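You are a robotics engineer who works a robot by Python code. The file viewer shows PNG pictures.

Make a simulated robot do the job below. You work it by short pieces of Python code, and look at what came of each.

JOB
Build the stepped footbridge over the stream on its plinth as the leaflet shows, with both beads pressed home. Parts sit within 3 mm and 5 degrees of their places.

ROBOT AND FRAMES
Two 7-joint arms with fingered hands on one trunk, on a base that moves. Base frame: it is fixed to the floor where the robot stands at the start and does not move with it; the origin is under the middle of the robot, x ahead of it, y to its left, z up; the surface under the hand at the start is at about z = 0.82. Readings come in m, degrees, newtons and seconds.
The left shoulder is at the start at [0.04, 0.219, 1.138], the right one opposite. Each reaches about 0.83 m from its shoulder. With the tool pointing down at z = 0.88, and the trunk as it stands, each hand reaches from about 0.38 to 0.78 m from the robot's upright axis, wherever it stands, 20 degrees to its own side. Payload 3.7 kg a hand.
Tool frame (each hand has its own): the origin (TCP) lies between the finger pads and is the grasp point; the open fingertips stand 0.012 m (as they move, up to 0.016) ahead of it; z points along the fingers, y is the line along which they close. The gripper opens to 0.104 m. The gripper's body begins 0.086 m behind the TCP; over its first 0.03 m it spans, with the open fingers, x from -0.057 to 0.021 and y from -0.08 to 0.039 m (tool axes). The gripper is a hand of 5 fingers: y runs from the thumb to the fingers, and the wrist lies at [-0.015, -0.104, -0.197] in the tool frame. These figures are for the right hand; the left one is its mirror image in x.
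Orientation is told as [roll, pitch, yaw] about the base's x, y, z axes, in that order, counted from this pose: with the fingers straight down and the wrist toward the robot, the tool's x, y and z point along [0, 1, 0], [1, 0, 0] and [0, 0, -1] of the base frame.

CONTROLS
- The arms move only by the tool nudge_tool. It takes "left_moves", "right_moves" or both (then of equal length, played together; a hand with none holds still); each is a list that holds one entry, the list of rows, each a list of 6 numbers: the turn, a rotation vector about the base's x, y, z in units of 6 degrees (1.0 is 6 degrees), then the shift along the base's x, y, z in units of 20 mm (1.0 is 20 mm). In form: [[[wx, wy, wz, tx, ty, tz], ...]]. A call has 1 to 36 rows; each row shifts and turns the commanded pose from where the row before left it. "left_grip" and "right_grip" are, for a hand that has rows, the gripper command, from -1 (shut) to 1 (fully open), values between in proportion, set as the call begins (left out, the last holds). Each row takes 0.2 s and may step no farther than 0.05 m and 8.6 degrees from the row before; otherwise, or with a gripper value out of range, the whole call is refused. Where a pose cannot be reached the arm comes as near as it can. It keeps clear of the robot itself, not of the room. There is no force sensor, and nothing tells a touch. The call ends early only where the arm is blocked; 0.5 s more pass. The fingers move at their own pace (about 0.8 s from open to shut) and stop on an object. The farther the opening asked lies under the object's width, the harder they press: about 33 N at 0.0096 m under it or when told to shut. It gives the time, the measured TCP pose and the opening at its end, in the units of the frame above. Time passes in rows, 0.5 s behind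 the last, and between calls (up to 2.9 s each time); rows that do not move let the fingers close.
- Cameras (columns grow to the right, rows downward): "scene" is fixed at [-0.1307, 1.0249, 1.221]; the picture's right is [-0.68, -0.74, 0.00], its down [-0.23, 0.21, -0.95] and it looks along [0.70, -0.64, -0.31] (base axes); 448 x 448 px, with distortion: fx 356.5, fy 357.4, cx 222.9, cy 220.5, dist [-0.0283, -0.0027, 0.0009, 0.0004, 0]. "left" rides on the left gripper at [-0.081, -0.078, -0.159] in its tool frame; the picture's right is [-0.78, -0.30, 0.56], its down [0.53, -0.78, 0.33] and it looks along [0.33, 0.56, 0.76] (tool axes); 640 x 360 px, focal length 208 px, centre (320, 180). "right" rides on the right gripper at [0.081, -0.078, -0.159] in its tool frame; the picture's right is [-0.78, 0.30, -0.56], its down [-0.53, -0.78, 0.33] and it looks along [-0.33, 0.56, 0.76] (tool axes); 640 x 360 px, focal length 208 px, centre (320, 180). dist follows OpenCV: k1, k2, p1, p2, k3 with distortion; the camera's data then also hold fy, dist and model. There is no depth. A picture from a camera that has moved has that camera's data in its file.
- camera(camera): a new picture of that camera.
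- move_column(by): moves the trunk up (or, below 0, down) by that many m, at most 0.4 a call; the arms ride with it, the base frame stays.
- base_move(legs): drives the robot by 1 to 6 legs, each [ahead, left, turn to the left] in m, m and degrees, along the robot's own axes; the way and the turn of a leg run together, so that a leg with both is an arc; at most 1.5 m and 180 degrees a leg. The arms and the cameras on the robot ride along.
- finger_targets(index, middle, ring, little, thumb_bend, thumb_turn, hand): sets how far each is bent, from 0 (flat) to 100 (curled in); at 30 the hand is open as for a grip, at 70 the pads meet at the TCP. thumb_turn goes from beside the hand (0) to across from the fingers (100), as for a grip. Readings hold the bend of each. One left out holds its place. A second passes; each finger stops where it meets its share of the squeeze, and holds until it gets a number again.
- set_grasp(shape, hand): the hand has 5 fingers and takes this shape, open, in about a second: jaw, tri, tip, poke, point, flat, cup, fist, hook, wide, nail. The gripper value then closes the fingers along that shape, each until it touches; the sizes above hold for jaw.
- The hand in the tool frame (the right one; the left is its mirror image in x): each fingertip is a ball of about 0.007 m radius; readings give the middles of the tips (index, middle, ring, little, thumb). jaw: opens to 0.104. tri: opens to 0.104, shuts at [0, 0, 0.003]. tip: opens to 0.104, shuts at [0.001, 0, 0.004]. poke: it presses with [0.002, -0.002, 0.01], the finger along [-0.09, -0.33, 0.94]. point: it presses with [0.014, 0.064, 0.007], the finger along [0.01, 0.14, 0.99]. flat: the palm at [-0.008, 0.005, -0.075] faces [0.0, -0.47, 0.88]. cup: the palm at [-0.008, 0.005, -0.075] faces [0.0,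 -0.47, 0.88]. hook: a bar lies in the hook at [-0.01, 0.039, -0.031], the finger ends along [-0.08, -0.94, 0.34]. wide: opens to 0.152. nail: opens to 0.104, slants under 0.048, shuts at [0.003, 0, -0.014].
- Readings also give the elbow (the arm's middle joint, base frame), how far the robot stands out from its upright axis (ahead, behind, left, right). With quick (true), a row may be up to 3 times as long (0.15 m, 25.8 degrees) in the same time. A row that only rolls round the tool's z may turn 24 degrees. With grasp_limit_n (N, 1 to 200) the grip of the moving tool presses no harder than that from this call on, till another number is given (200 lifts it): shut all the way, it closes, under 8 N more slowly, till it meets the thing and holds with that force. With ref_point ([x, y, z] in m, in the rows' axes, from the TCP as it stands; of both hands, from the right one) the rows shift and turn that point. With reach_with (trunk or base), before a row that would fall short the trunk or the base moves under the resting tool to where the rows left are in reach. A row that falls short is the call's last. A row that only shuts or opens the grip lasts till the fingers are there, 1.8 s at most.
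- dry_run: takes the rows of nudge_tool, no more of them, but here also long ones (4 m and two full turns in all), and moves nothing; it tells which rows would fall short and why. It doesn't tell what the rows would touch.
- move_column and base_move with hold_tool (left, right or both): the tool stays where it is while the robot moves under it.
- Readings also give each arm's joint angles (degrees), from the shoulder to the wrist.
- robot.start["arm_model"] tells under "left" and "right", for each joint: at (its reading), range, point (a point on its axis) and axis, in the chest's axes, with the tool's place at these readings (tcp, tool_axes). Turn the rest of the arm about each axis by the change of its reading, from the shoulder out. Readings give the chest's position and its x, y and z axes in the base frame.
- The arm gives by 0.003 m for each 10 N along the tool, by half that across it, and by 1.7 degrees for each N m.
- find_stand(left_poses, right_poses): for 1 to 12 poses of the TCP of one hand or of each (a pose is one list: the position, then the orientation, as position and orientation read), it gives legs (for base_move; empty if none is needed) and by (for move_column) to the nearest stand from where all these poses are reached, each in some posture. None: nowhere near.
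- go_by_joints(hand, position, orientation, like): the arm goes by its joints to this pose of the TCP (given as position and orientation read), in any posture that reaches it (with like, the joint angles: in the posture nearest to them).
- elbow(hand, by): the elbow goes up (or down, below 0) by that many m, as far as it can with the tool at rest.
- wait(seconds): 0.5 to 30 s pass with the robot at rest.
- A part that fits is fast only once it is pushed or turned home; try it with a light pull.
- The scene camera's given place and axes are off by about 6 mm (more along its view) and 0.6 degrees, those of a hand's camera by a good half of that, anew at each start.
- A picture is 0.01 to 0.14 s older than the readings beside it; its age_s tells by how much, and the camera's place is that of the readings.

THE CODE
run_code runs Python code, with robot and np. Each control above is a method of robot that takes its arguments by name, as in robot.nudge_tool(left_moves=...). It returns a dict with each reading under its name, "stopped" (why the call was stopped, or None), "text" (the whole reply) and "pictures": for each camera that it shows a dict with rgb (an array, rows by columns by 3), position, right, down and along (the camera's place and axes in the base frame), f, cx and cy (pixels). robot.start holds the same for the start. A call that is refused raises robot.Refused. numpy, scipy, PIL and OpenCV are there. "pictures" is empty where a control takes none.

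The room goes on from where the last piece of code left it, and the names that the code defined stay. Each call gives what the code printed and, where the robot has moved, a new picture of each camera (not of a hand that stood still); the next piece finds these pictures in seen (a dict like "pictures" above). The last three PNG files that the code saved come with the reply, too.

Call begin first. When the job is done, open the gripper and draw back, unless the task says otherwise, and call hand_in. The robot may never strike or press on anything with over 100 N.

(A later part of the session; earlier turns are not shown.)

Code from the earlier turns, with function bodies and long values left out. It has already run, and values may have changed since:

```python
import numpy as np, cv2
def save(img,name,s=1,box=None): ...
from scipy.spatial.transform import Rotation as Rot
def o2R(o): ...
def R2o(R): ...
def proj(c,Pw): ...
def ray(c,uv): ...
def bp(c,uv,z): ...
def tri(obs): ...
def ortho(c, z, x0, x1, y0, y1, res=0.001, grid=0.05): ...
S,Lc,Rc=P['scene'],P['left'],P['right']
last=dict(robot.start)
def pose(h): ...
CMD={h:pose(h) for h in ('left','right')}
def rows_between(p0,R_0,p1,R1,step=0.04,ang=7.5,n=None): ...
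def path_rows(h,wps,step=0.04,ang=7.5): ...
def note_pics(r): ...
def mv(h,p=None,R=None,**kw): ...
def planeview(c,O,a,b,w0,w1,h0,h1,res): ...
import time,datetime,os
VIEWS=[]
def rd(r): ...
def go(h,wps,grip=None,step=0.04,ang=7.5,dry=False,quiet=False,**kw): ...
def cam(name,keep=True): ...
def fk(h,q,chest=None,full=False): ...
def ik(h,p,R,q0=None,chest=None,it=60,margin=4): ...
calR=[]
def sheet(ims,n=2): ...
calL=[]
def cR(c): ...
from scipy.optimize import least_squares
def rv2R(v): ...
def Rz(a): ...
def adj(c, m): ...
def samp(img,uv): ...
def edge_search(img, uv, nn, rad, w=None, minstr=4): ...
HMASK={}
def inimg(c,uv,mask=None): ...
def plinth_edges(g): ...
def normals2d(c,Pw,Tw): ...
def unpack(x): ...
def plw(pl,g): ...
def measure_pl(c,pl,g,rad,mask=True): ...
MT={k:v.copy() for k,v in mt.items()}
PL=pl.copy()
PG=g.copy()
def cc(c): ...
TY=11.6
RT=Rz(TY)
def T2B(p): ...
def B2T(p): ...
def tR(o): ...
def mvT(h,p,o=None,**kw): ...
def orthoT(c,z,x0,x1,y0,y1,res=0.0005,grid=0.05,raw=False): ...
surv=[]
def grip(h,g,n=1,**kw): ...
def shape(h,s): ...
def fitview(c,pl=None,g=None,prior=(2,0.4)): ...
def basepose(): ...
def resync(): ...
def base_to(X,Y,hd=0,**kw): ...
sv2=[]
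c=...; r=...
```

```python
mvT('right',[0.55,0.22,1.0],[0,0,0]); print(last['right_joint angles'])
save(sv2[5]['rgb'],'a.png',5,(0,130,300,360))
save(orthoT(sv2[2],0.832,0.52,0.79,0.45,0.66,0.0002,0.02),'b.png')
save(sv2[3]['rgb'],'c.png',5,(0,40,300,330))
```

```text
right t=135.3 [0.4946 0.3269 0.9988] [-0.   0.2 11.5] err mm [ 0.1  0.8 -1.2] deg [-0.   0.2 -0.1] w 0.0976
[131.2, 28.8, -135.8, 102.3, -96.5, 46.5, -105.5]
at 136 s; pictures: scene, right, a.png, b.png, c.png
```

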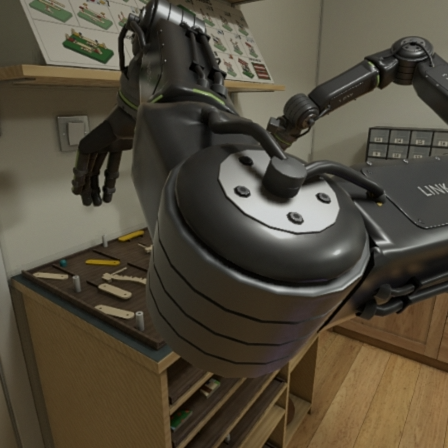

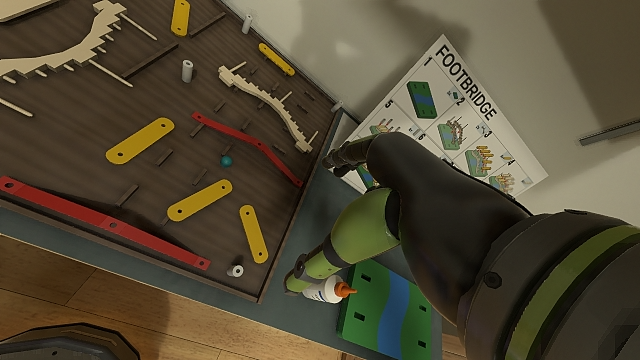

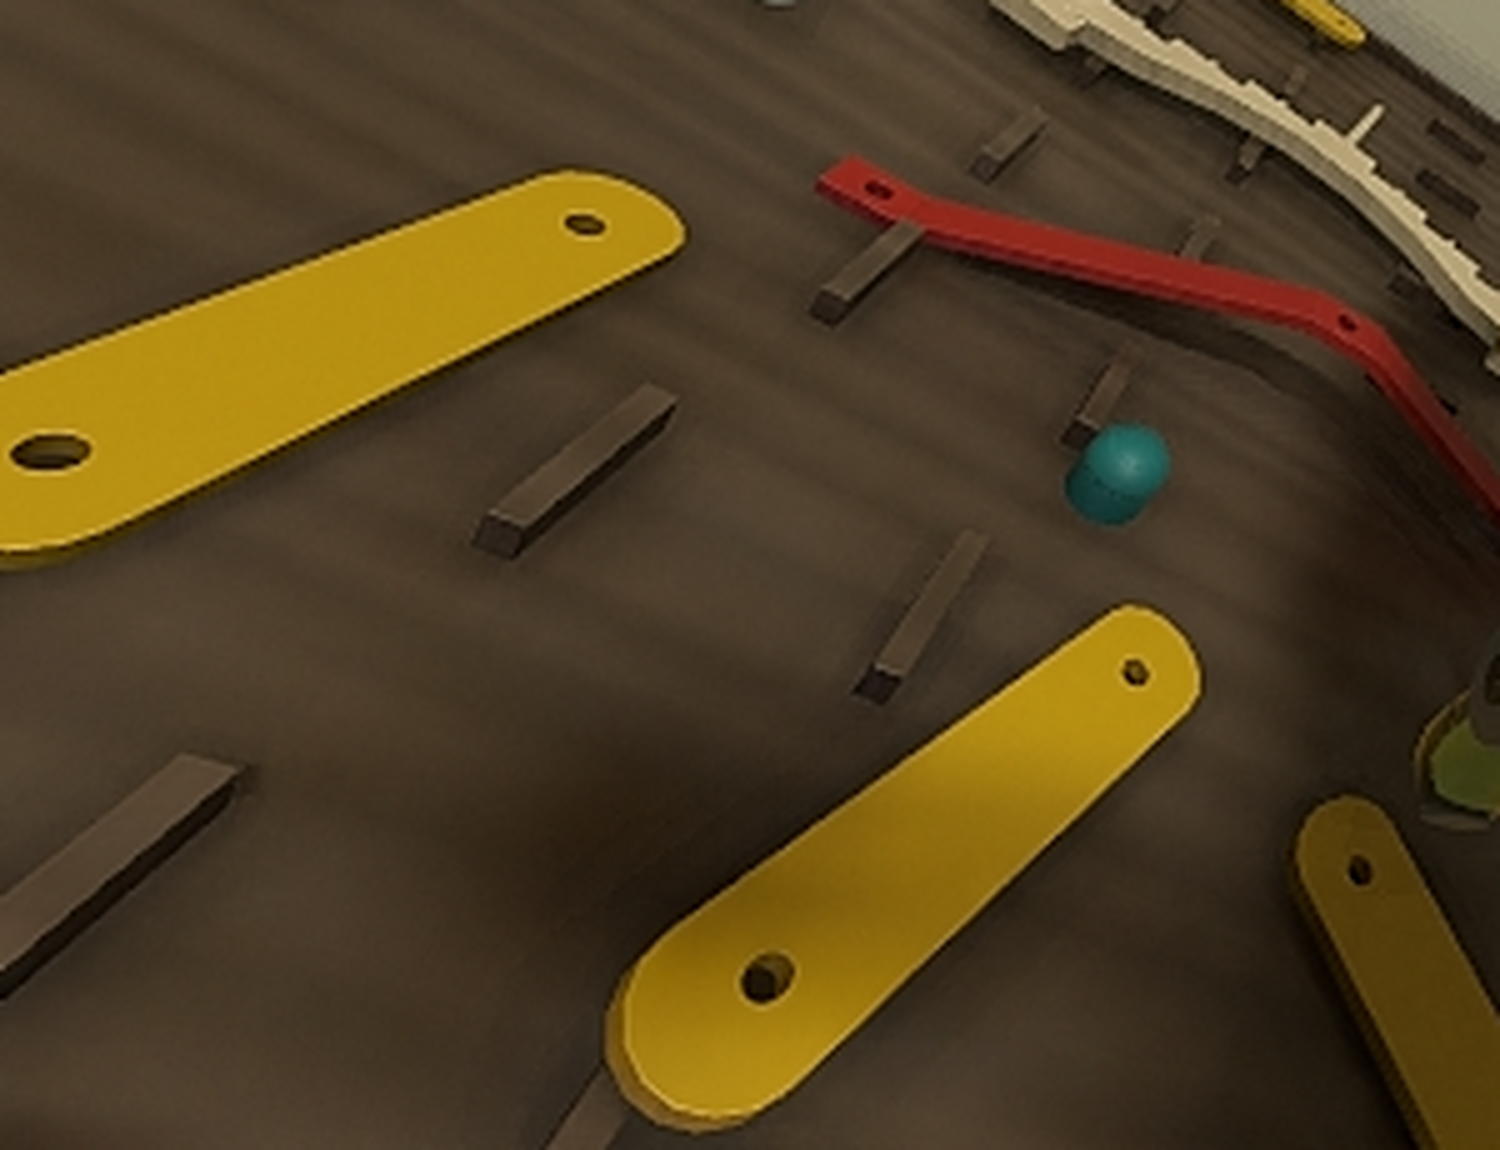

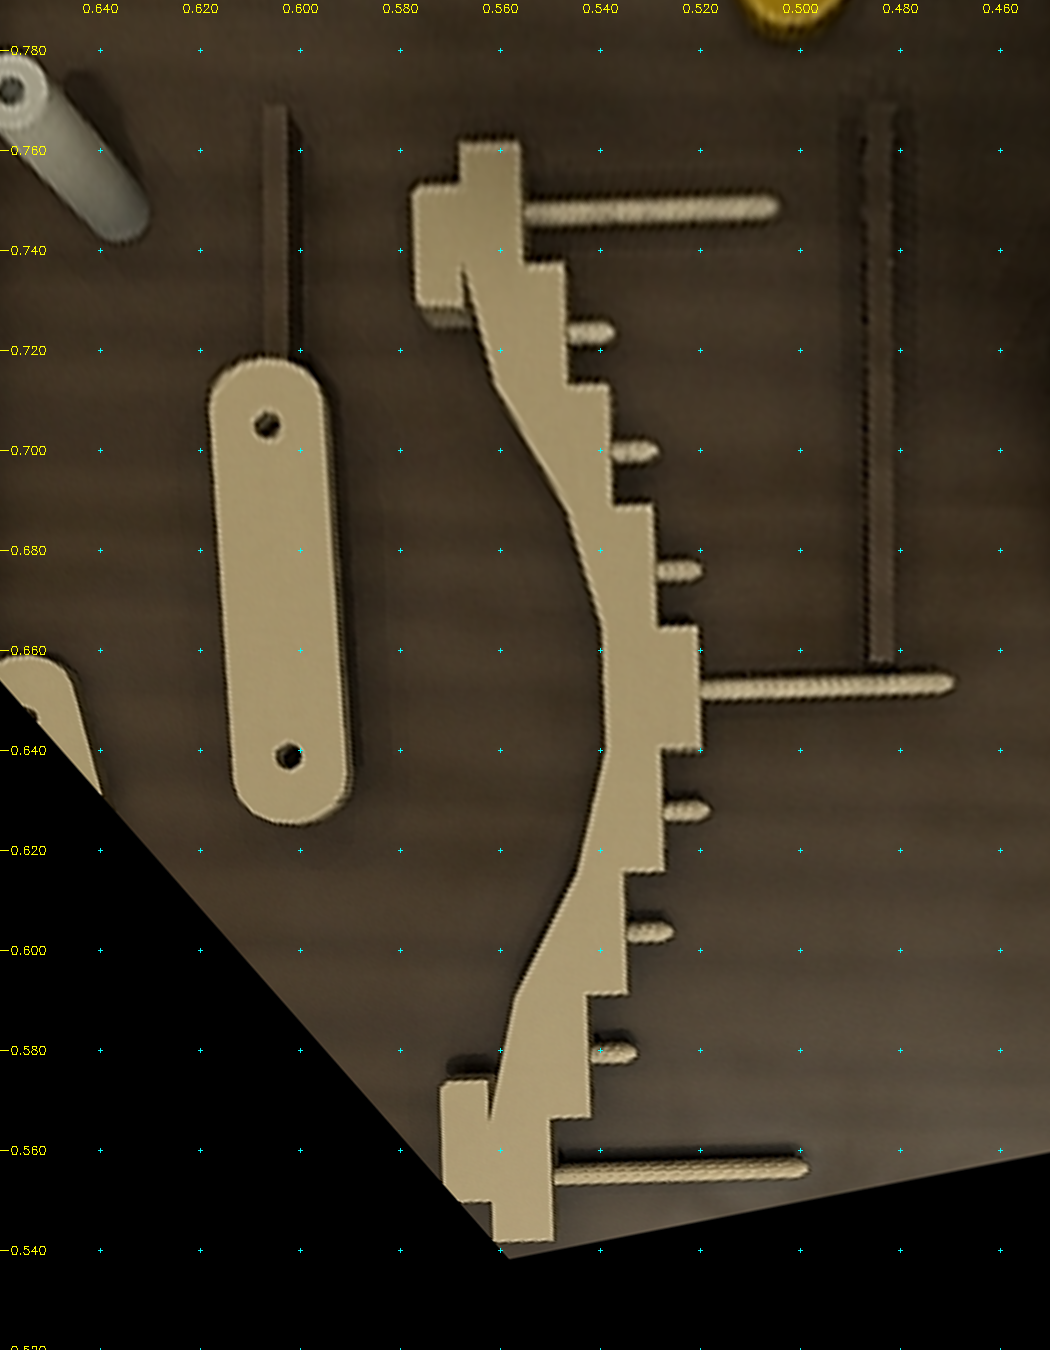

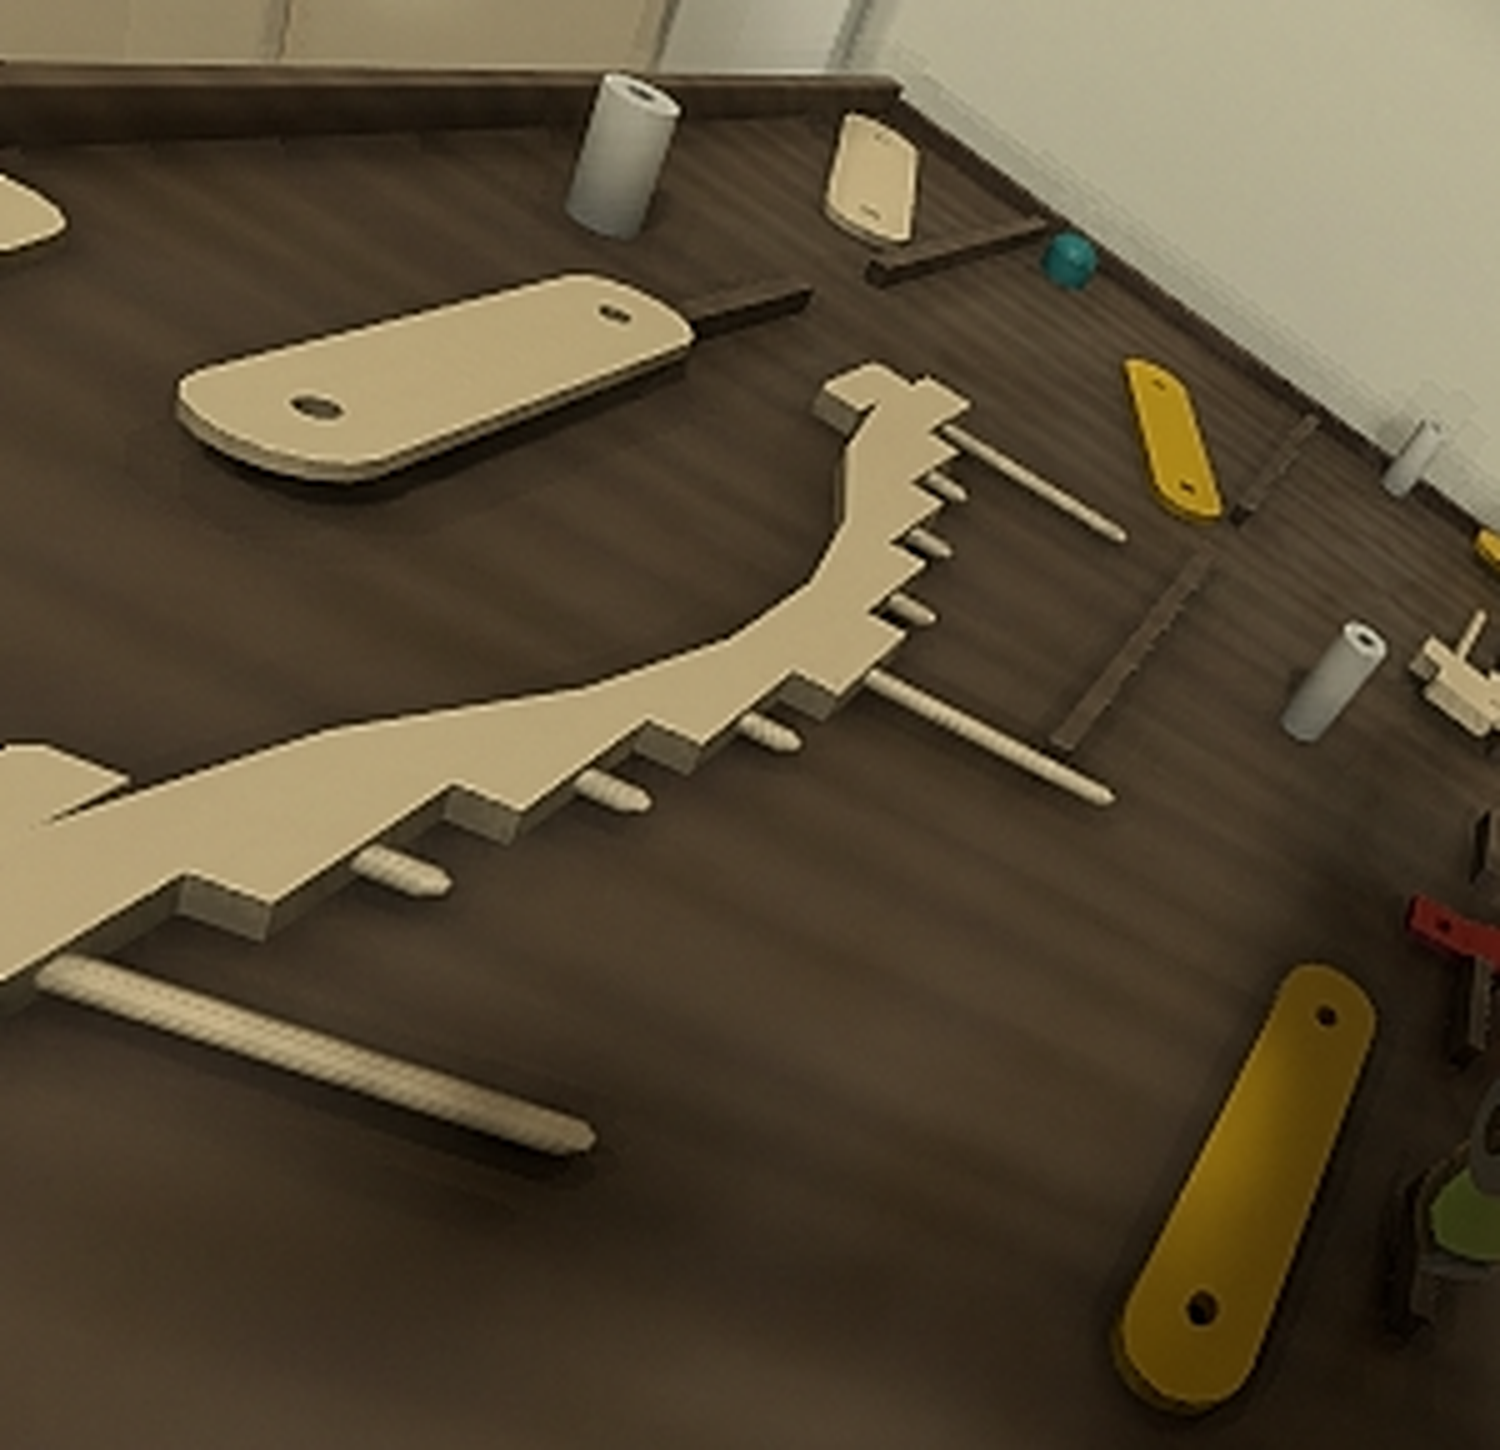

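```python
class Model:
    def __init__(s): s.P=[];s.T=[];s.N1=[];s.N2=[];s.cyl=[];s.tag=[];s.lines=[]
    def seg(s,a,b,n1,n2,ds=3.0,margin=1.2,tag=0):
        a=np.array(a,float);b=np.array(b,float);L=np.linalg.norm(b-a)
        s.lines.append((a*1e-3,b*1e-3))
        if L<=2*margin: ts=[0.5] if margin==0 or L>1.5*margin else []
        else:
            n=max(1,int(round((L-2*margin)/ds))); ts=(margin+(np.arange(n)+.5)/n*(L-2*margin))/L
        for t in ts: s.P.append((a+t*(b-a))*1e-3); s.T.append((b-a)/L); s.N1.append(n1); s.N2.append(n2); s.tag.append(tag)
    def prism(s,poly,e1,e2,e3,h0,h1,ds=3.0,margin=1.2,tag=0,skip=(),sgn=1):
        e1,e2,e3=[np.array(v,float) for v in (e1,e2,e3)]; poly=np.array(poly,float)
        A=np.sum(poly[:,0]*np.roll(poly[:,1],-1)-poly[:,1]*np.roll(poly[:,0],-1)); o=np.sign(A)*sgn
        for i in range(len(poly)):
            if i in skip: continue
            a,b=poly[i],poly[(i+1)%len(poly)]; t=(b-a)/np.linalg.norm(b-a); n=o*(t[1]*e1-t[0]*e2)
            for h,f in ((h0,-e3),(h1,e3)):
                s.seg(a[0]*e1+a[1]*e2+h*e3,b[0]*e1+b[1]*e2+h*e3,f,n,ds,margin,tag)
    def cylinder(s,a,b,r,ds=3.0,tag=5):
        a=np.array(a,float);b=np.array(b,float);L=np.linalg.norm(b-a); n=max(1,int(round(L/ds)))
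        s.lines.append((a*1e-3,b*1e-3))
        for t in (np.arange(n)+.5)/n:
            for sg in (-1,1): s.cyl.append(np.r_[(a+t*(b-a))*1e-3,(b-a)/L,sg*r*1e-3,tag])
    def done(s):
        for k in ('P','T','N1','N2'): setattr(s,k,np.array(getattr(s,k),float).reshape(-1,3))
        s.tag=np.array(s.tag,int); s.cyl=np.array(s.cyl).reshape(-1,8); return s
    def elements(s,eye,crease=False):
        # eye in the model frame -> points, tangents, outward normals, tags
        v=eye-s.P; f1=(v*s.N1).sum(1)>0; f2=(v*s.N2).sum(1)>0
        k=f1^f2
        if crease: k|=f1&f2
        k&=~((s.tag==2)&~f1)
        k|=(s.tag==2)&f1
        P=s.P[k];T=s.T[k];N=np.where((s.tag[k]==2)[:,None],s.N2[k],s.N1[k]+s.N2[k]); tg=s.tag[k]
        if len(s.cyl):
            C=s.cyl; d=np.cross(C[:,3:6],eye-C[:,:3]); d/=np.linalg.norm(d,axis=1)[:,None]
            P=np.r_[P,C[:,:3]+d*C[:,6:7]];T=np.r_[T,C[:,3:6]];N=np.r_[N,d*np.sign(C[:,6:7])];tg=np.r_[tg,C[:,7].astype(int)]
        return P,T,N,tg
def circ(cx,cy,r,n,a0=0,a1=360,end=False): return [(cx+r*np.cos(a),cy+r*np.sin(a)) for a in np.radians(np.linspace(a0,a1,n,endpoint=end))]
def arch_model(g=(12,8,9,5.5,19,25.5,8,50,9)):
    h0,rise,td,u1,u2,u3,th,lp,sp=g
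    m=Model(); half=[(12,u3),(36,u2),(60,u1),(84,0),(76,0),(76,-td),(100,-td),(100,0),(108,0)]
    for k in range(5):
        x=108-24*k; half+= [(x,h0+rise*k)]+([(x-24,h0+rise*k)] if k<4 else [])
    poly=half+[(-x,z) for x,z in half[::-1]]; n=len(poly)
    m.prism(poly,[1,0,0],[0,0,1],[0,1,0],-th/2,th/2,skip=(3,n-5))
    for k in range(-4,5):
        z=h0+rise*(4-abs(k)); L=lp if k%4==0 else sp
        m.cylinder([24*k,0,z+2.5],[24*k,0,z+L-3],2)
    m.poly=poly
    return m.done()
def plank_model(g=(90,22,4,64,5)):
    L,W,th,hs,hd=g; m=Model(); c=L/2-W/2
    poly=circ(c,0,W/2,9,-90,90,True)+circ(-c,0,W/2,9,90,270,True)
    m.prism(poly,[1,0,0],[0,1,0],[0,0,1],0,th,ds=3,margin=0)
    for s in (-1,1):
        pts=circ(s*hs/2,0,hd/2/np.cos(np.pi/10),10)
        for i in range(10):
            a,b=np.array(pts[i]),np.array(pts[(i+1)%10]); nn=np.r_[s*hs/2,0]-(a+b)/2; nn/=np.linalg.norm(nn)
            m.seg([*a,th],[*b,th],[0,0,1],[*nn,0],margin=0,tag=2)
    return m.done()
def observe(c,m,p,R,rad,mask=None,w=None,minstr=5,filt=None,crease=False):
    eye=R.T@(c['position']-p); P,T,N,tg=m.elements(eye,crease)
    Pw=P@R.T+p; front=((Pw-c['position'])@c['along'])>0.02
    uv,nn=normals2d(c,Pw,T@R.T)
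    sg=np.sign(((proj(c,Pw+2e-4*(N@R.T))-uv)*nn).sum(1)); nn=nn*sg[:,None]
    ok=inimg(c,uv,mask)&front
    if filt is not None: ok&=filt(P,tg,Pw,uv)
    idx=np.where(ok)[0]
    if len(idx)==0: return dict(idx=idx,P=P[idx],uv=uv[idx],nn=nn[idx],tg=tg[idx],eye=eye)
    if 'f32' not in c: c['f32']=c['rgb'].astype(np.float32)
    off,ok2,b=edge_search(c['f32'],uv[idx],nn[idx],rad,w=w,minstr=minstr)
    idx=idx[ok2]
    return dict(idx=idx,P=P[idx],uv=uv[idx]+off[ok2,None]*nn[idx],nn=nn[idx],tg=tg[idx],eye=eye)
def rob(e,s=0.5,k=0.8):
    e=e/s; return np.sign(e)*np.sqrt(np.log1p((e/k)**2))*k
def dpose(p,R,d): return p+np.asarray(d[:3])*1e-3, rv2R(np.radians(d[3:6]))@R
def overlay(c,items,s=4,pad=25,box=None,obs=()):
    allp=np.concatenate([proj(c,m.elements(R.T@(c['position']-p))[0]@R.T+p) for m,p,R in items])
    if box is None:
        x0,y0=np.clip(allp.min(0)-pad,0,[600,320]).astype(int); x1,y1=np.clip(allp.max(0)+pad,30,[640,360]).astype(int)
    else: x0,y0,x1,y1=box
    im=cv2.resize(np.ascontiguousarray(c['rgb'][y0:y1,x0:x1]),None,fx=s,fy=s,interpolation=cv2.INTER_CUBIC)
    f=lambda uv:tuple(np.clip(np.round(((uv-[x0,y0])+0.5)*s-0.5),-9999,9999).astype(int).tolist())
    for uv in allp: cv2.circle(im,f(uv),1,(255,0,255),-1)
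    for o in obs:
        for uv in o['uv']: cv2.circle(im,f(uv),1,(0,255,255),-1)
    return im
def fit_static(views,mf,g0,p,R,gs,rads=(4,2.5,1.5),w=None,ps=(20,20,20,10,10,10),vs=(0.5,0.1),masks=None):
    cs=[cc(c) for c in views]; g0=np.array(g0,float); x=np.r_[np.zeros(6),g0,np.zeros(6*len(cs))]; ng=len(g0); free=np.array(gs)>0
    for rad in rads:
        m=mf(x[6:6+ng]); pp,RR=dpose(p,R,x[:6]); pv=x[6+ng:].reshape(-1,6)
        O=[observe(adj(c,pv[i]),m,pp,RR,rad,HMASK[c['name']] if masks is None else masks[i],w) for i,c in enumerate(cs)]
        # linearise the model in its shape numbers
        D=[]
        for o in O:
            dd=np.zeros((ng,)+o['P'].shape); D.append(dd)
        for j in np.where(free)[0]:
            g=x[6:6+ng].copy(); g[j]+=1e-3; m2=mf(g)
            for o,dd in zip(O,D):
                P2=m2.elements(o['eye'])[0]
                if len(P2)==len(m.elements(o['eye'])[0]): dd[j]=(P2[o['idx']]-o['P'])/1e-3
        gl=x[6:6+ng].copy()
        def res(x):
            pp,RR=dpose(p,R,x[:6]); pv=x[6+ng:].reshape(-1,6); out=[]
            for i,c in enumerate(cs):
                o=O[i]; Pl=o['P']+np.tensordot(x[6:6+ng]-gl,D[i],1)
                out.append(rob(((proj(adj(c,pv[i]),Pl@RR.T+pp)-o['uv'])*o['nn']).sum(1)))
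            out+=[x[:6]/ps,(x[6:6+ng]-g0)/np.maximum(gs,1e-3),(pv[:,:3]/vs[0]).ravel(),(pv[:,3:]/vs[1]).ravel()]
            return np.concatenate(out)
        s=least_squares(res,x,max_nfev=20); x=s.x
    pp,RR=dpose(p,R,x[:6]); pv=x[6+ng:].reshape(-1,6)
    return pp,RR,x[6:6+ng],[adj(c,pv[i]) for i,c in enumerate(cs)],O,pv,np.median(np.abs(s.fun))*0.5
def show(p,R): return np.round(B2T(p)*1000,1),np.round(Rot.from_matrix(RT.T@R).as_euler('xyz',degrees=True),1)
# arch A: x along +X_T, up = -Y_T
RA=RT@Rz(1.75)@np.array([[1,0,0],[0,0,1],[0,-1,0]]).T; pA=T2B([0.6515,0.5642,0.828])
vs_=[sv2[0],sv2[1],sv2[2],sv2[3],surv[2],surv[3],surv[5]]
pA,RA,gA,cs,O,pv,e=fit_static(vs_,arch_model,(12,8,9,5.5,19,25.5,8,50,9),pA,RA,(1,1,1,1,1,1,1,0,0),w=[-.4,-.4,-.2])
print(show(pA,RA),gA,e); print(pv)
ARCH=arch_model(gA)
save(sheet([overlay(cs[i],[(ARCH,pA,RA)],3,obs=[O[i]]) for i in (1,3)]),'a.png')
```

```text
(array([651.2, 564.4, 832. ]), array([89.8, -0.2,  1.6])) [10.3817  8.2491  9.5491  5.7317 18.6769 25.1513  7.3578 50.      9.    ] 0.1733364321299165
[[-0.5989 -0.0701 -0.1643  0.0257 -0.1479 -0.0331]
 [ 0.4446  0.1216  0.5864 -0.0192  0.1187 -0.0313]
 [-0.2176 -0.3672  0.0393 -0.0217 -0.0012  0.1479]
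 [-0.2633 -1.1403  1.004   0.0832 -0.0361  0.0392]
 [ 0.7218  0.4028 -0.3695 -0.0901  0.1572 -0.0106]
 [-0.3252  1.0666 -0.3799 -0.1738 -0.0937  0.0117]
 [ 0.5071 -0.5413 -0.4861  0.0932  0.1289 -0.0867]]
at 136 s; pictures: a.png
```

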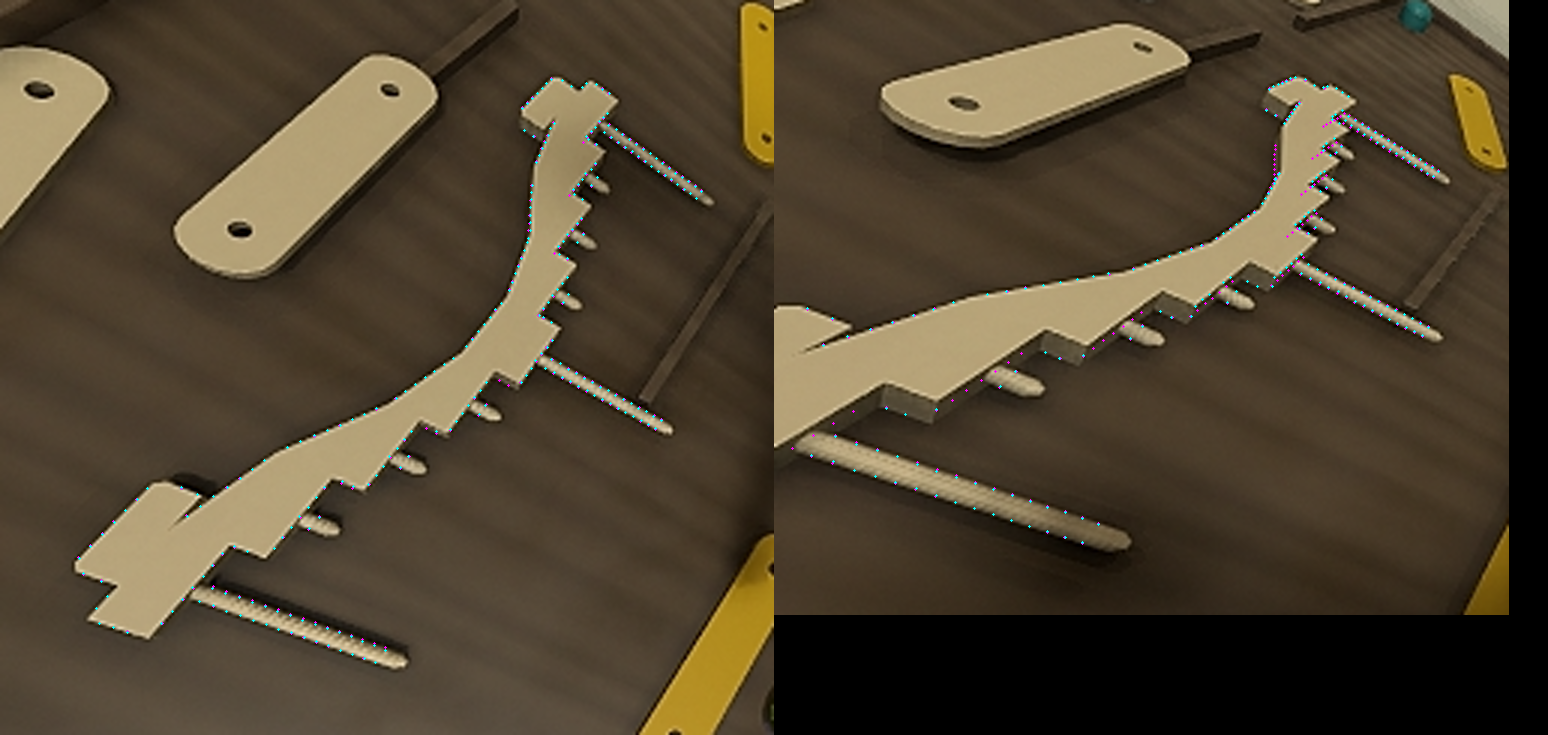

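```python
def elements(s,eye,crease='face'):
    v=eye-s.P; f1=(v*s.N1).sum(1)>0; f2=(v*s.N2).sum(1)>0
    if crease=='face': k=f1.copy()
    elif crease=='sil': k=f1^f2
    elif crease=='pure': k=f1&~f2
    else: k=f1|f2
    k&=~((s.tag==2)&~f1); k|=(s.tag==2)&f1
    P=s.P[k];T=s.T[k];N=np.where(f1[k][:,None],s.N2[k],s.N1[k]); tg=s.tag[k]
    if len(s.cyl):
        C=s.cyl; d=np.cross(C[:,3:6],eye-C[:,:3]); d/=np.linalg.norm(d,axis=1)[:,None]
        P=np.r_[P,C[:,:3]+d*C[:,6:7]];T=np.r_[T,C[:,3:6]];N=np.r_[N,d*np.sign(C[:,6:7])];tg=np.r_[tg,C[:,7].astype(int)]
    return P,T,N,tg
Model.elements=elements
observe.__defaults__=(None,None,5,None,'face')
pA,RA,gA,cs,O,pv,e=fit_static(vs_,arch_model,(12,8,9,5.5,19,25.5,8,50,9),pA,RA,(1,1,1,1,1,1,1,0,0),w=[-.4,-.4,-.2])
print(show(pA,RA),gA,e); print(pv)
ARCH=arch_model(gA)
ims=[overlay(cs[i],[(ARCH,pA,RA)],3,obs=[O[i]]) for i in (1,3)]
vs2=[sv2[0],sv2[1],sv2[3],sv2[4],sv2[5],surv[2],surv[3],surv[5]]
pY,RY,gY,cs2,O2,pv,e=fit_static(vs2,plank_model,(90,22,4,64,5),T2B([0.598,0.415,0.828]),RT@Rz(-6.5),(2,1,0,2,1),w=[-.5,-.5,0])
print(show(pY,RY),gY,e); print(pv)
PLANK=plank_model(gY)
ims+=[overlay(cs2[i],[(PLANK,pY,RY)],4,obs=[O2[i]]) for i in (2,4)]
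save(sheet(ims),'a.png')
```

```text
(array([651.1, 564.2, 831.9]), array([89.7, -0.3,  1.6])) [11.9518  8.0196  9.5968  5.5307 18.5071 25.0606  8.1323 50.      9.    ] 0.1427559413008359
[[-0.535  -0.018  -0.214   0.0481 -0.149  -0.0502]
 [ 0.5294  0.2354  0.5768  0.0139  0.1094 -0.0442]
 [-0.031  -0.4358 -0.0026 -0.0339  0.0151  0.0936]
 [-0.1336 -1.0091  0.8562  0.1234 -0.0388  0.0498]
 [ 0.528   0.5324 -0.1544 -0.1129  0.1232  0.0017]
 [-0.3098  0.9325 -0.371  -0.1043 -0.0353  0.1135]
 [ 0.4827 -0.3961 -0.2675  0.0758  0.1119 -0.0765]]
(array([596.1, 414.4, 827. ]), array([-0.4,  0.1, -6.7])) [91.3854 22.1949  4.     64.3155  4.7081] 0.11830641821736718
[[-0.5811 -0.0021 -0.3963 -0.0067 -0.1633  0.0107]
 [ 0.41   -0.0867  0.1175  0.0206  0.0673 -0.0267]
 [-0.7013 -0.9229  0.4388  0.1228 -0.0816  0.0773]
 [ 0.4084  0.0751 -0.0224  0.0177  0.0504 -0.0037]
 [ 0.4482  0.002   0.9679  0.0195  0.141  -0.0198]
 [ 0.4949  0.663  -0.3506 -0.125   0.1322  0.0726]
 [-0.1976  0.9399  0.0855 -0.1432 -0.0466  0.1571]
 [ 0.3952 -0.3273 -0.251   0.0459  0.0977 -0.0605]]
at 136 s; pictures: a.png
```

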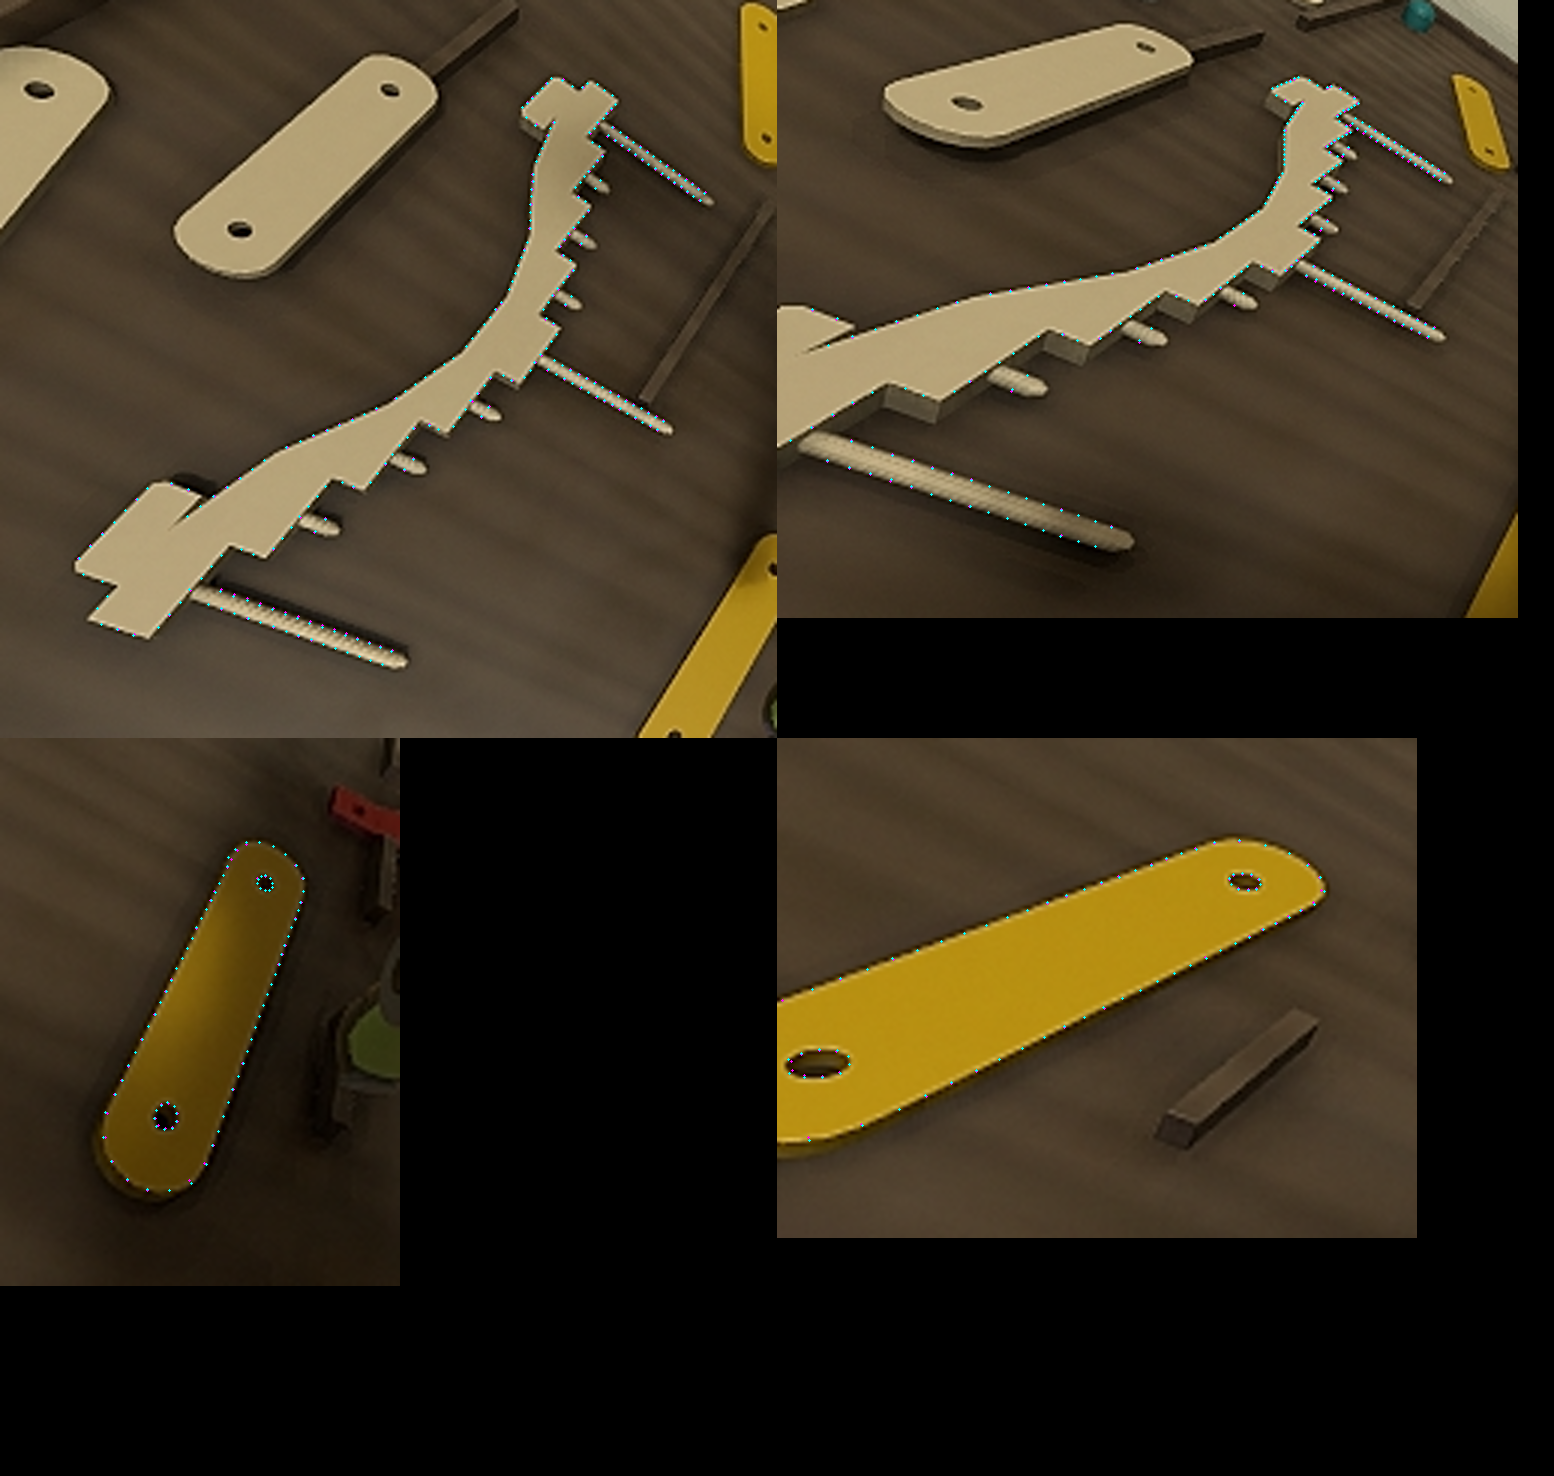

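```python
def plank_model(g=(91,22,3,64,4.8,10)):
    L,W,th,hs,hd,rc=g; m=Model(); cx=L/2-rc; cy=W/2-rc
    poly=circ(cx,cy,rc,5,0,90,True)+circ(-cx,cy,rc,5,90,180,True)+circ(-cx,-cy,rc,5,180,270,True)+circ(cx,-cy,rc,5,270,360,True)
    m.prism(poly,[1,0,0],[0,1,0],[0,0,1],-th,0,ds=3,margin=0)   # origin on the top face
    for s in (-1,1):
        pts=circ(s*hs/2,0,hd/2/np.cos(np.pi/10),10)
        for i in range(10):
            a,b=np.array(pts[i]),np.array(pts[(i+1)%10]); nn=np.r_[s*hs/2,0]-(a+b)/2; nn/=np.linalg.norm(nn)
            m.seg([*a,0],[*b,0],[0,0,1],[*nn,0],margin=0,tag=2)
    return m.done()
pY,RY,gY,cs2,O2,pv,e=fit_static(vs2,plank_model,(91,22,3,64,4.8,9.5),pY+[0,0,0.004],RY,(2,1,0,0,1,0.7),w=[-.5,-.5,0])
print(show(pY,RY),gY,e); PLANK=plank_model(gY)
ARCH=arch_model((12,8,9.5,5.5,18.5,25,8,50,9))
RB=RT@Rz(-6.5)@np.array([[0,-1,0],[0,0,-1],[1,0,0]]).T; print(np.linalg.det(RB))
pB=T2B([0.758,0.304,0.836])
vB=[sv2[0],sv2[4],surv[1],surv[2],surv[4],surv[5]]
pB,RB,_,csB,OB,pv,e=fit_static(vB,lambda g:ARCH,(),pB,RB,(),rads=(6,4,2.5,1.5),w=[-.4,-.4,-.2])
print(show(pB,RB),e); print(pv)
save(sheet([overlay(csB[i],[(ARCH,pB,RB)],3,obs=[OB[i]]) for i in (1,4)]),'a.png')
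```

```text
(array([596. , 414.5, 831.6]), array([-0.4, -0. , -6.7])) [89.9424 22.1309  3.     64.      4.6715  9.479 ] 0.09634292362188376
1.0
(array([756.3, 308.9, 840.2]), array([-89.6,  -0.1, -98.2])) 0.10390260789890078
[[-0.4874 -0.1785 -0.0386  0.0623 -0.1471 -0.0089]
 [ 0.5367 -0.5719 -0.0342  0.1276  0.1053  0.0498]
 [ 0.2122 -0.1266  0.4944  0.0084  0.045   0.0486]
 [ 0.0668  0.4156 -0.5284 -0.0268  0.1186  0.0128]
 [ 0.0313  0.6297  0.0229 -0.1293  0.0009  0.0489]
 [ 0.3515 -0.5799 -0.1863  0.1286  0.0711 -0.0423]]
at 136 s; pictures: a.png
```

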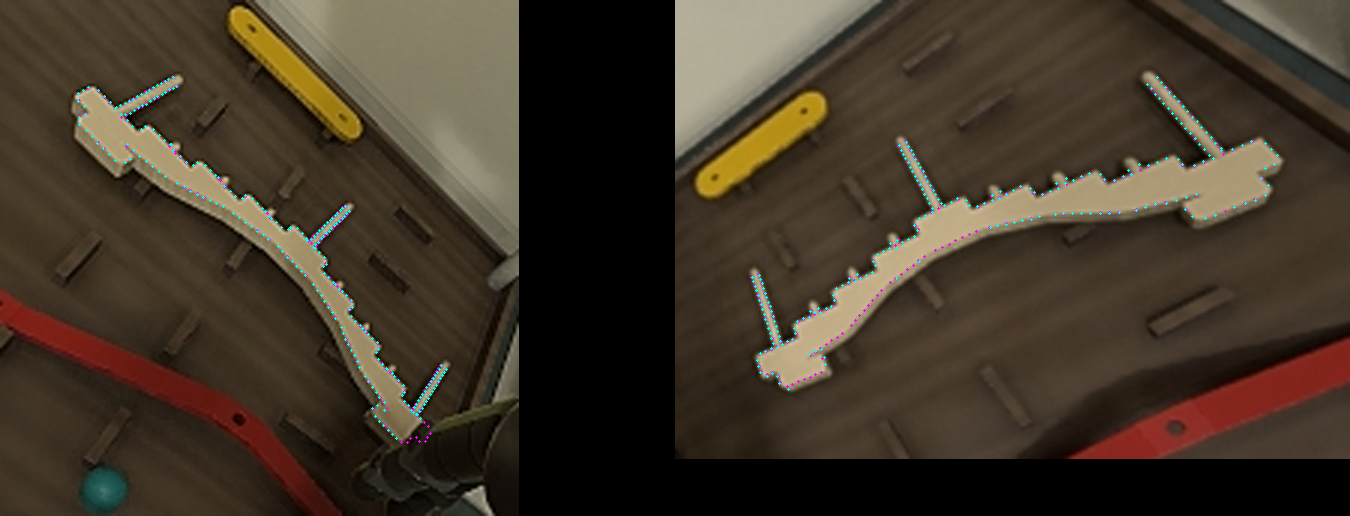

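```python
PLANK=plank_model((90,22.1,3,64,4.7,9.5))
def adj2(c,m):
    d=adj(c,m[:6])
    if len(m)>6: d['f']=c['f']+m[6]; d['cx']=c['cx']+m[7]; d['cy']=c['cy']+m[8]
    return d
allv=list({c['id']:c for c in calR+calL+vs_+vs2+vB+[VIEWS[-1]]}.values())
ids=[c['id'] for c in allv]
objs=[(ARCH,pA,RA,vs_,[-.4,-.4,-.2]),(ARCH,pB,RB,vB,[-.4,-.4,-.2]),(PLANK,pY,RY,vs2,[-.5,-.5,0])]
plv=calR+calL
nO=len(objs)
x=np.r_[PL,PG[[0,1,4,5]],MT['right'][:6],0,0,0,MT['left'][:6],0,0,0,np.zeros(6*nO),np.zeros(6*len(allv))]
def unp(x): return x[:4],np.r_[x[4:6],32,88,x[6:8]],{'right':x[8:17],'left':x[17:26]},x[26:26+6*nO].reshape(-1,6),x[26+6*nO:].reshape(-1,6)
from scipy.sparse import lil_matrix
for rad in (2.5,1.5):
    pl,g,mt,po,pv=unp(x)
    cams={c['id']:adj(adj2(c,mt[c['name']]),pv[i]) for i,c in enumerate(allv)}
    M=[measure_pl(cams[c['id']],pl,g,rad) for c in plv]
    OO=[[observe(cams[c['id']],m,*dpose(p,R,po[k]),rad,HMASK[c['name']],w,crease='pure') for c in vv] for k,(m,p,R,vv,w) in enumerate(objs)]
    def res(x):
        pl,g,mt,po,pv=unp(x); cams={c['id']:adj(adj2(c,mt[c['name']]),pv[i]) for i,c in enumerate(allv)}
        Pw,_,_=plw(pl,g); out=[]
        for c,(idx,uv,nn,kind) in zip(plv,M): out.append(rob(((proj(cams[c['id']],Pw[idx])-uv)*nn).sum(1)))
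        for k,(m,p,R,vv,w) in enumerate(objs):
            pp,RR=dpose(p,R,po[k])
            for c,o in zip(vv,OO[k]): out.append(rob(((proj(cams[c['id']],o['P']@RR.T+pp)-o['uv'])*o['nn']).sum(1)))
        out+=[(pv[:,:3]/0.5).ravel(),(pv[:,3:]/0.1).ravel(),x[8:26]/np.tile([3,3,3,.4,.4,.4,0.3,0.5,0.5],2)]
        return np.concatenate(out)
    t0=time.time(); s=least_squares(res,x,max_nfev=12); x=s.x
    pl,g,mt,po,pv=unp(x); print(time.time()-t0,pl,g,mt); print([show(*dpose(o[1],o[2],po[k])) for k,o in enumerate(objs)],pv.std(0))
C=np.linalg.inv(s.jac.T@s.jac); print(np.sqrt(np.diag(C))[:44])
```

```text
11.66559624671936 [544.9376  21.817  841.7873  11.6493] [140.4443 235.9389  32.      88.       8.5714  24.6891] {'right': array([-0.1858,  4.2722,  3.9226, -0.184 ,  0.1261, -0.1493,  0.1604, -0.0072, -0.0375]), 'left': array([-0.0475, -1.054 , -1.2498,  0.3042, -0.0435,  0.1841,  0.1514,  0.0084,  0.2954])}
[(array([651.4, 564.7, 830.3]), array([90. , -0.1,  1.7])), (array([756.4, 309.3, 838. ]), array([-89.9,   0. , -98.1])), (array([596.7, 414.8, 830.1]), array([ 0.1,  0.2, -6.7]))] [0.3793 0.4183 0.4194 0.0797 0.0794 0.0735]
14.336155891418457 [544.884   21.75   841.5124  11.6333] [140.4137 235.9368  32.      88.       8.5731  24.6932] {'right': array([-0.3151,  4.4778,  4.3268, -0.1927,  0.108 , -0.1323,  0.0435, -0.0602, -0.0314]), 'left': array([ 0.1766, -0.8899, -1.0274,  0.3249, -0.0231,  0.1917,  0.1522,  0.0632,  0.2665])}
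[(array([651.4, 564.6, 830. ]), array([90. , -0.1,  1.7])), (array([756.2, 309.2, 837.8]), array([-90. ,  -0. , -98.1])), (array([596.6, 414.7, 829.7]), array([-0.2,  0.1, -6.7]))] [0.3691 0.4184 0.4264 0.0814 0.079  0.0743]
[0.4369 0.4954 0.6287 0.0975 0.0946 0.1251 0.0546 0.09   0.596  0.5914 0.6514 0.0882 0.0806 0.0835 0.2299 0.2623 0.2244 0.663  0.645  0.7309 0.0912 0.0904
 0.0914 0.2568 0.2806 0.2442 0.5229 0.5412 0.6212 0.1504 0.1074 0.0993 0.5168 0.5847 0.6729 0.1146 0.2212 0.1237 0.4781 0.5404 0.6155 0.7907 0.1796 0.1149]
at 136 s; pictures: none, as the robot has not moved
```

```python
MT={k:v.copy() for k,v in mt.items()}; MT['scene']=np.zeros(6); PL=pl.copy(); PG=g.copy()
def cc(c): return adj2(c,MT[c['name']])
(pA,RA),(pB,RB),(pY,RY)=[dpose(o[1],o[2],po[k]) for k,o in enumerate(objs)]
def G(w): return w/0.052-1
mvT('right',[0.44,0.13,1.06],[0,0,0]); print(last['right_joint angles'],B2T(last['right_elbow']))
r=rd(robot.elbow(hand='right',by=-0.10)); print(last['right_joint angles'],B2T(last['right_elbow']))
mvT('left',[0.50,0.62,1.03],[0,0,-30])
shape('left','tri'); grip('left',G(0.032))
base_to(0.10,0.33)
print(last['left_fingertips'],last['left_gripper_width'])
def rx(a): return rv2R(np.radians([a,0,0]))
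def ry(a): return rv2R(np.radians([0,a,0]))
def rz(a): return rv2R(np.radians([0,0,a]))
# tool frame for lifting a lying arch: y along the arch's up, z down
def arch_pick_R(Ra):
    y=Ra[:,2].copy(); y[2]=0; y/=np.linalg.norm(y); z=np.array([0,0,-1.]); return np.stack([np.cross(y,z),y,z],1)
Rg=arch_pick_R(RA); pg=pA+RA@[0,0,0.0345]; print(B2T(pg),R2o(Rg))
mv('left',[pg[0],pg[1],0.90],Rg,dry=True)
```

```text
right t=138.8 [0.4055 0.2144 1.0569] [ 0.   0.  11.5] err mm [ 0.6 -1.4 -3.1] deg [ 0.   0.  -0.1] w 0.0976
[139.3, 60.1, -123.1, 124.4, -97.9, 68.0, -116.0] [ 0.1605 -0.1203  1.2583]
[95.5, 62.8, -71.2, 124.2, -106.8, 90.0, -121.0] [ 0.1984 -0.1239  1.1594]
left t=143.1 [0.3656 0.7085 1.0295] [ -0.2  -0.2 -18.3] err mm [ 0.5  0.6 -0.5] deg [-0.3 -0.1  0.1] w 0.1038
base (array([0.1003, 0.3333]), -0.1999999999999993) t 148.6 [0.56, 0.359, 0.566, 0.563]
[[-0.0097, 0.0227, 0.0042], [0.0078, 0.0227, 0.0031], [0.0257, -0.0079, -0.0556], [0.0368, -0.0076, -0.0626], [-0.0002, -0.0245, 0.0037]] 0.0314
[0.6524 0.5301 0.8301] [  0.       0.     -76.7158]
8 every row is in reach
left fingertips at the last pose, as now bent (base frame): [[0.529, 0.625, 0.897], [0.546, 0.629, 0.897], [0.555, 0.663, 0.957], [0.567, 0.666, 0.963], [0.527, 0.673, 0.898]]
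at 149 s; pictures: scene, right, left
```

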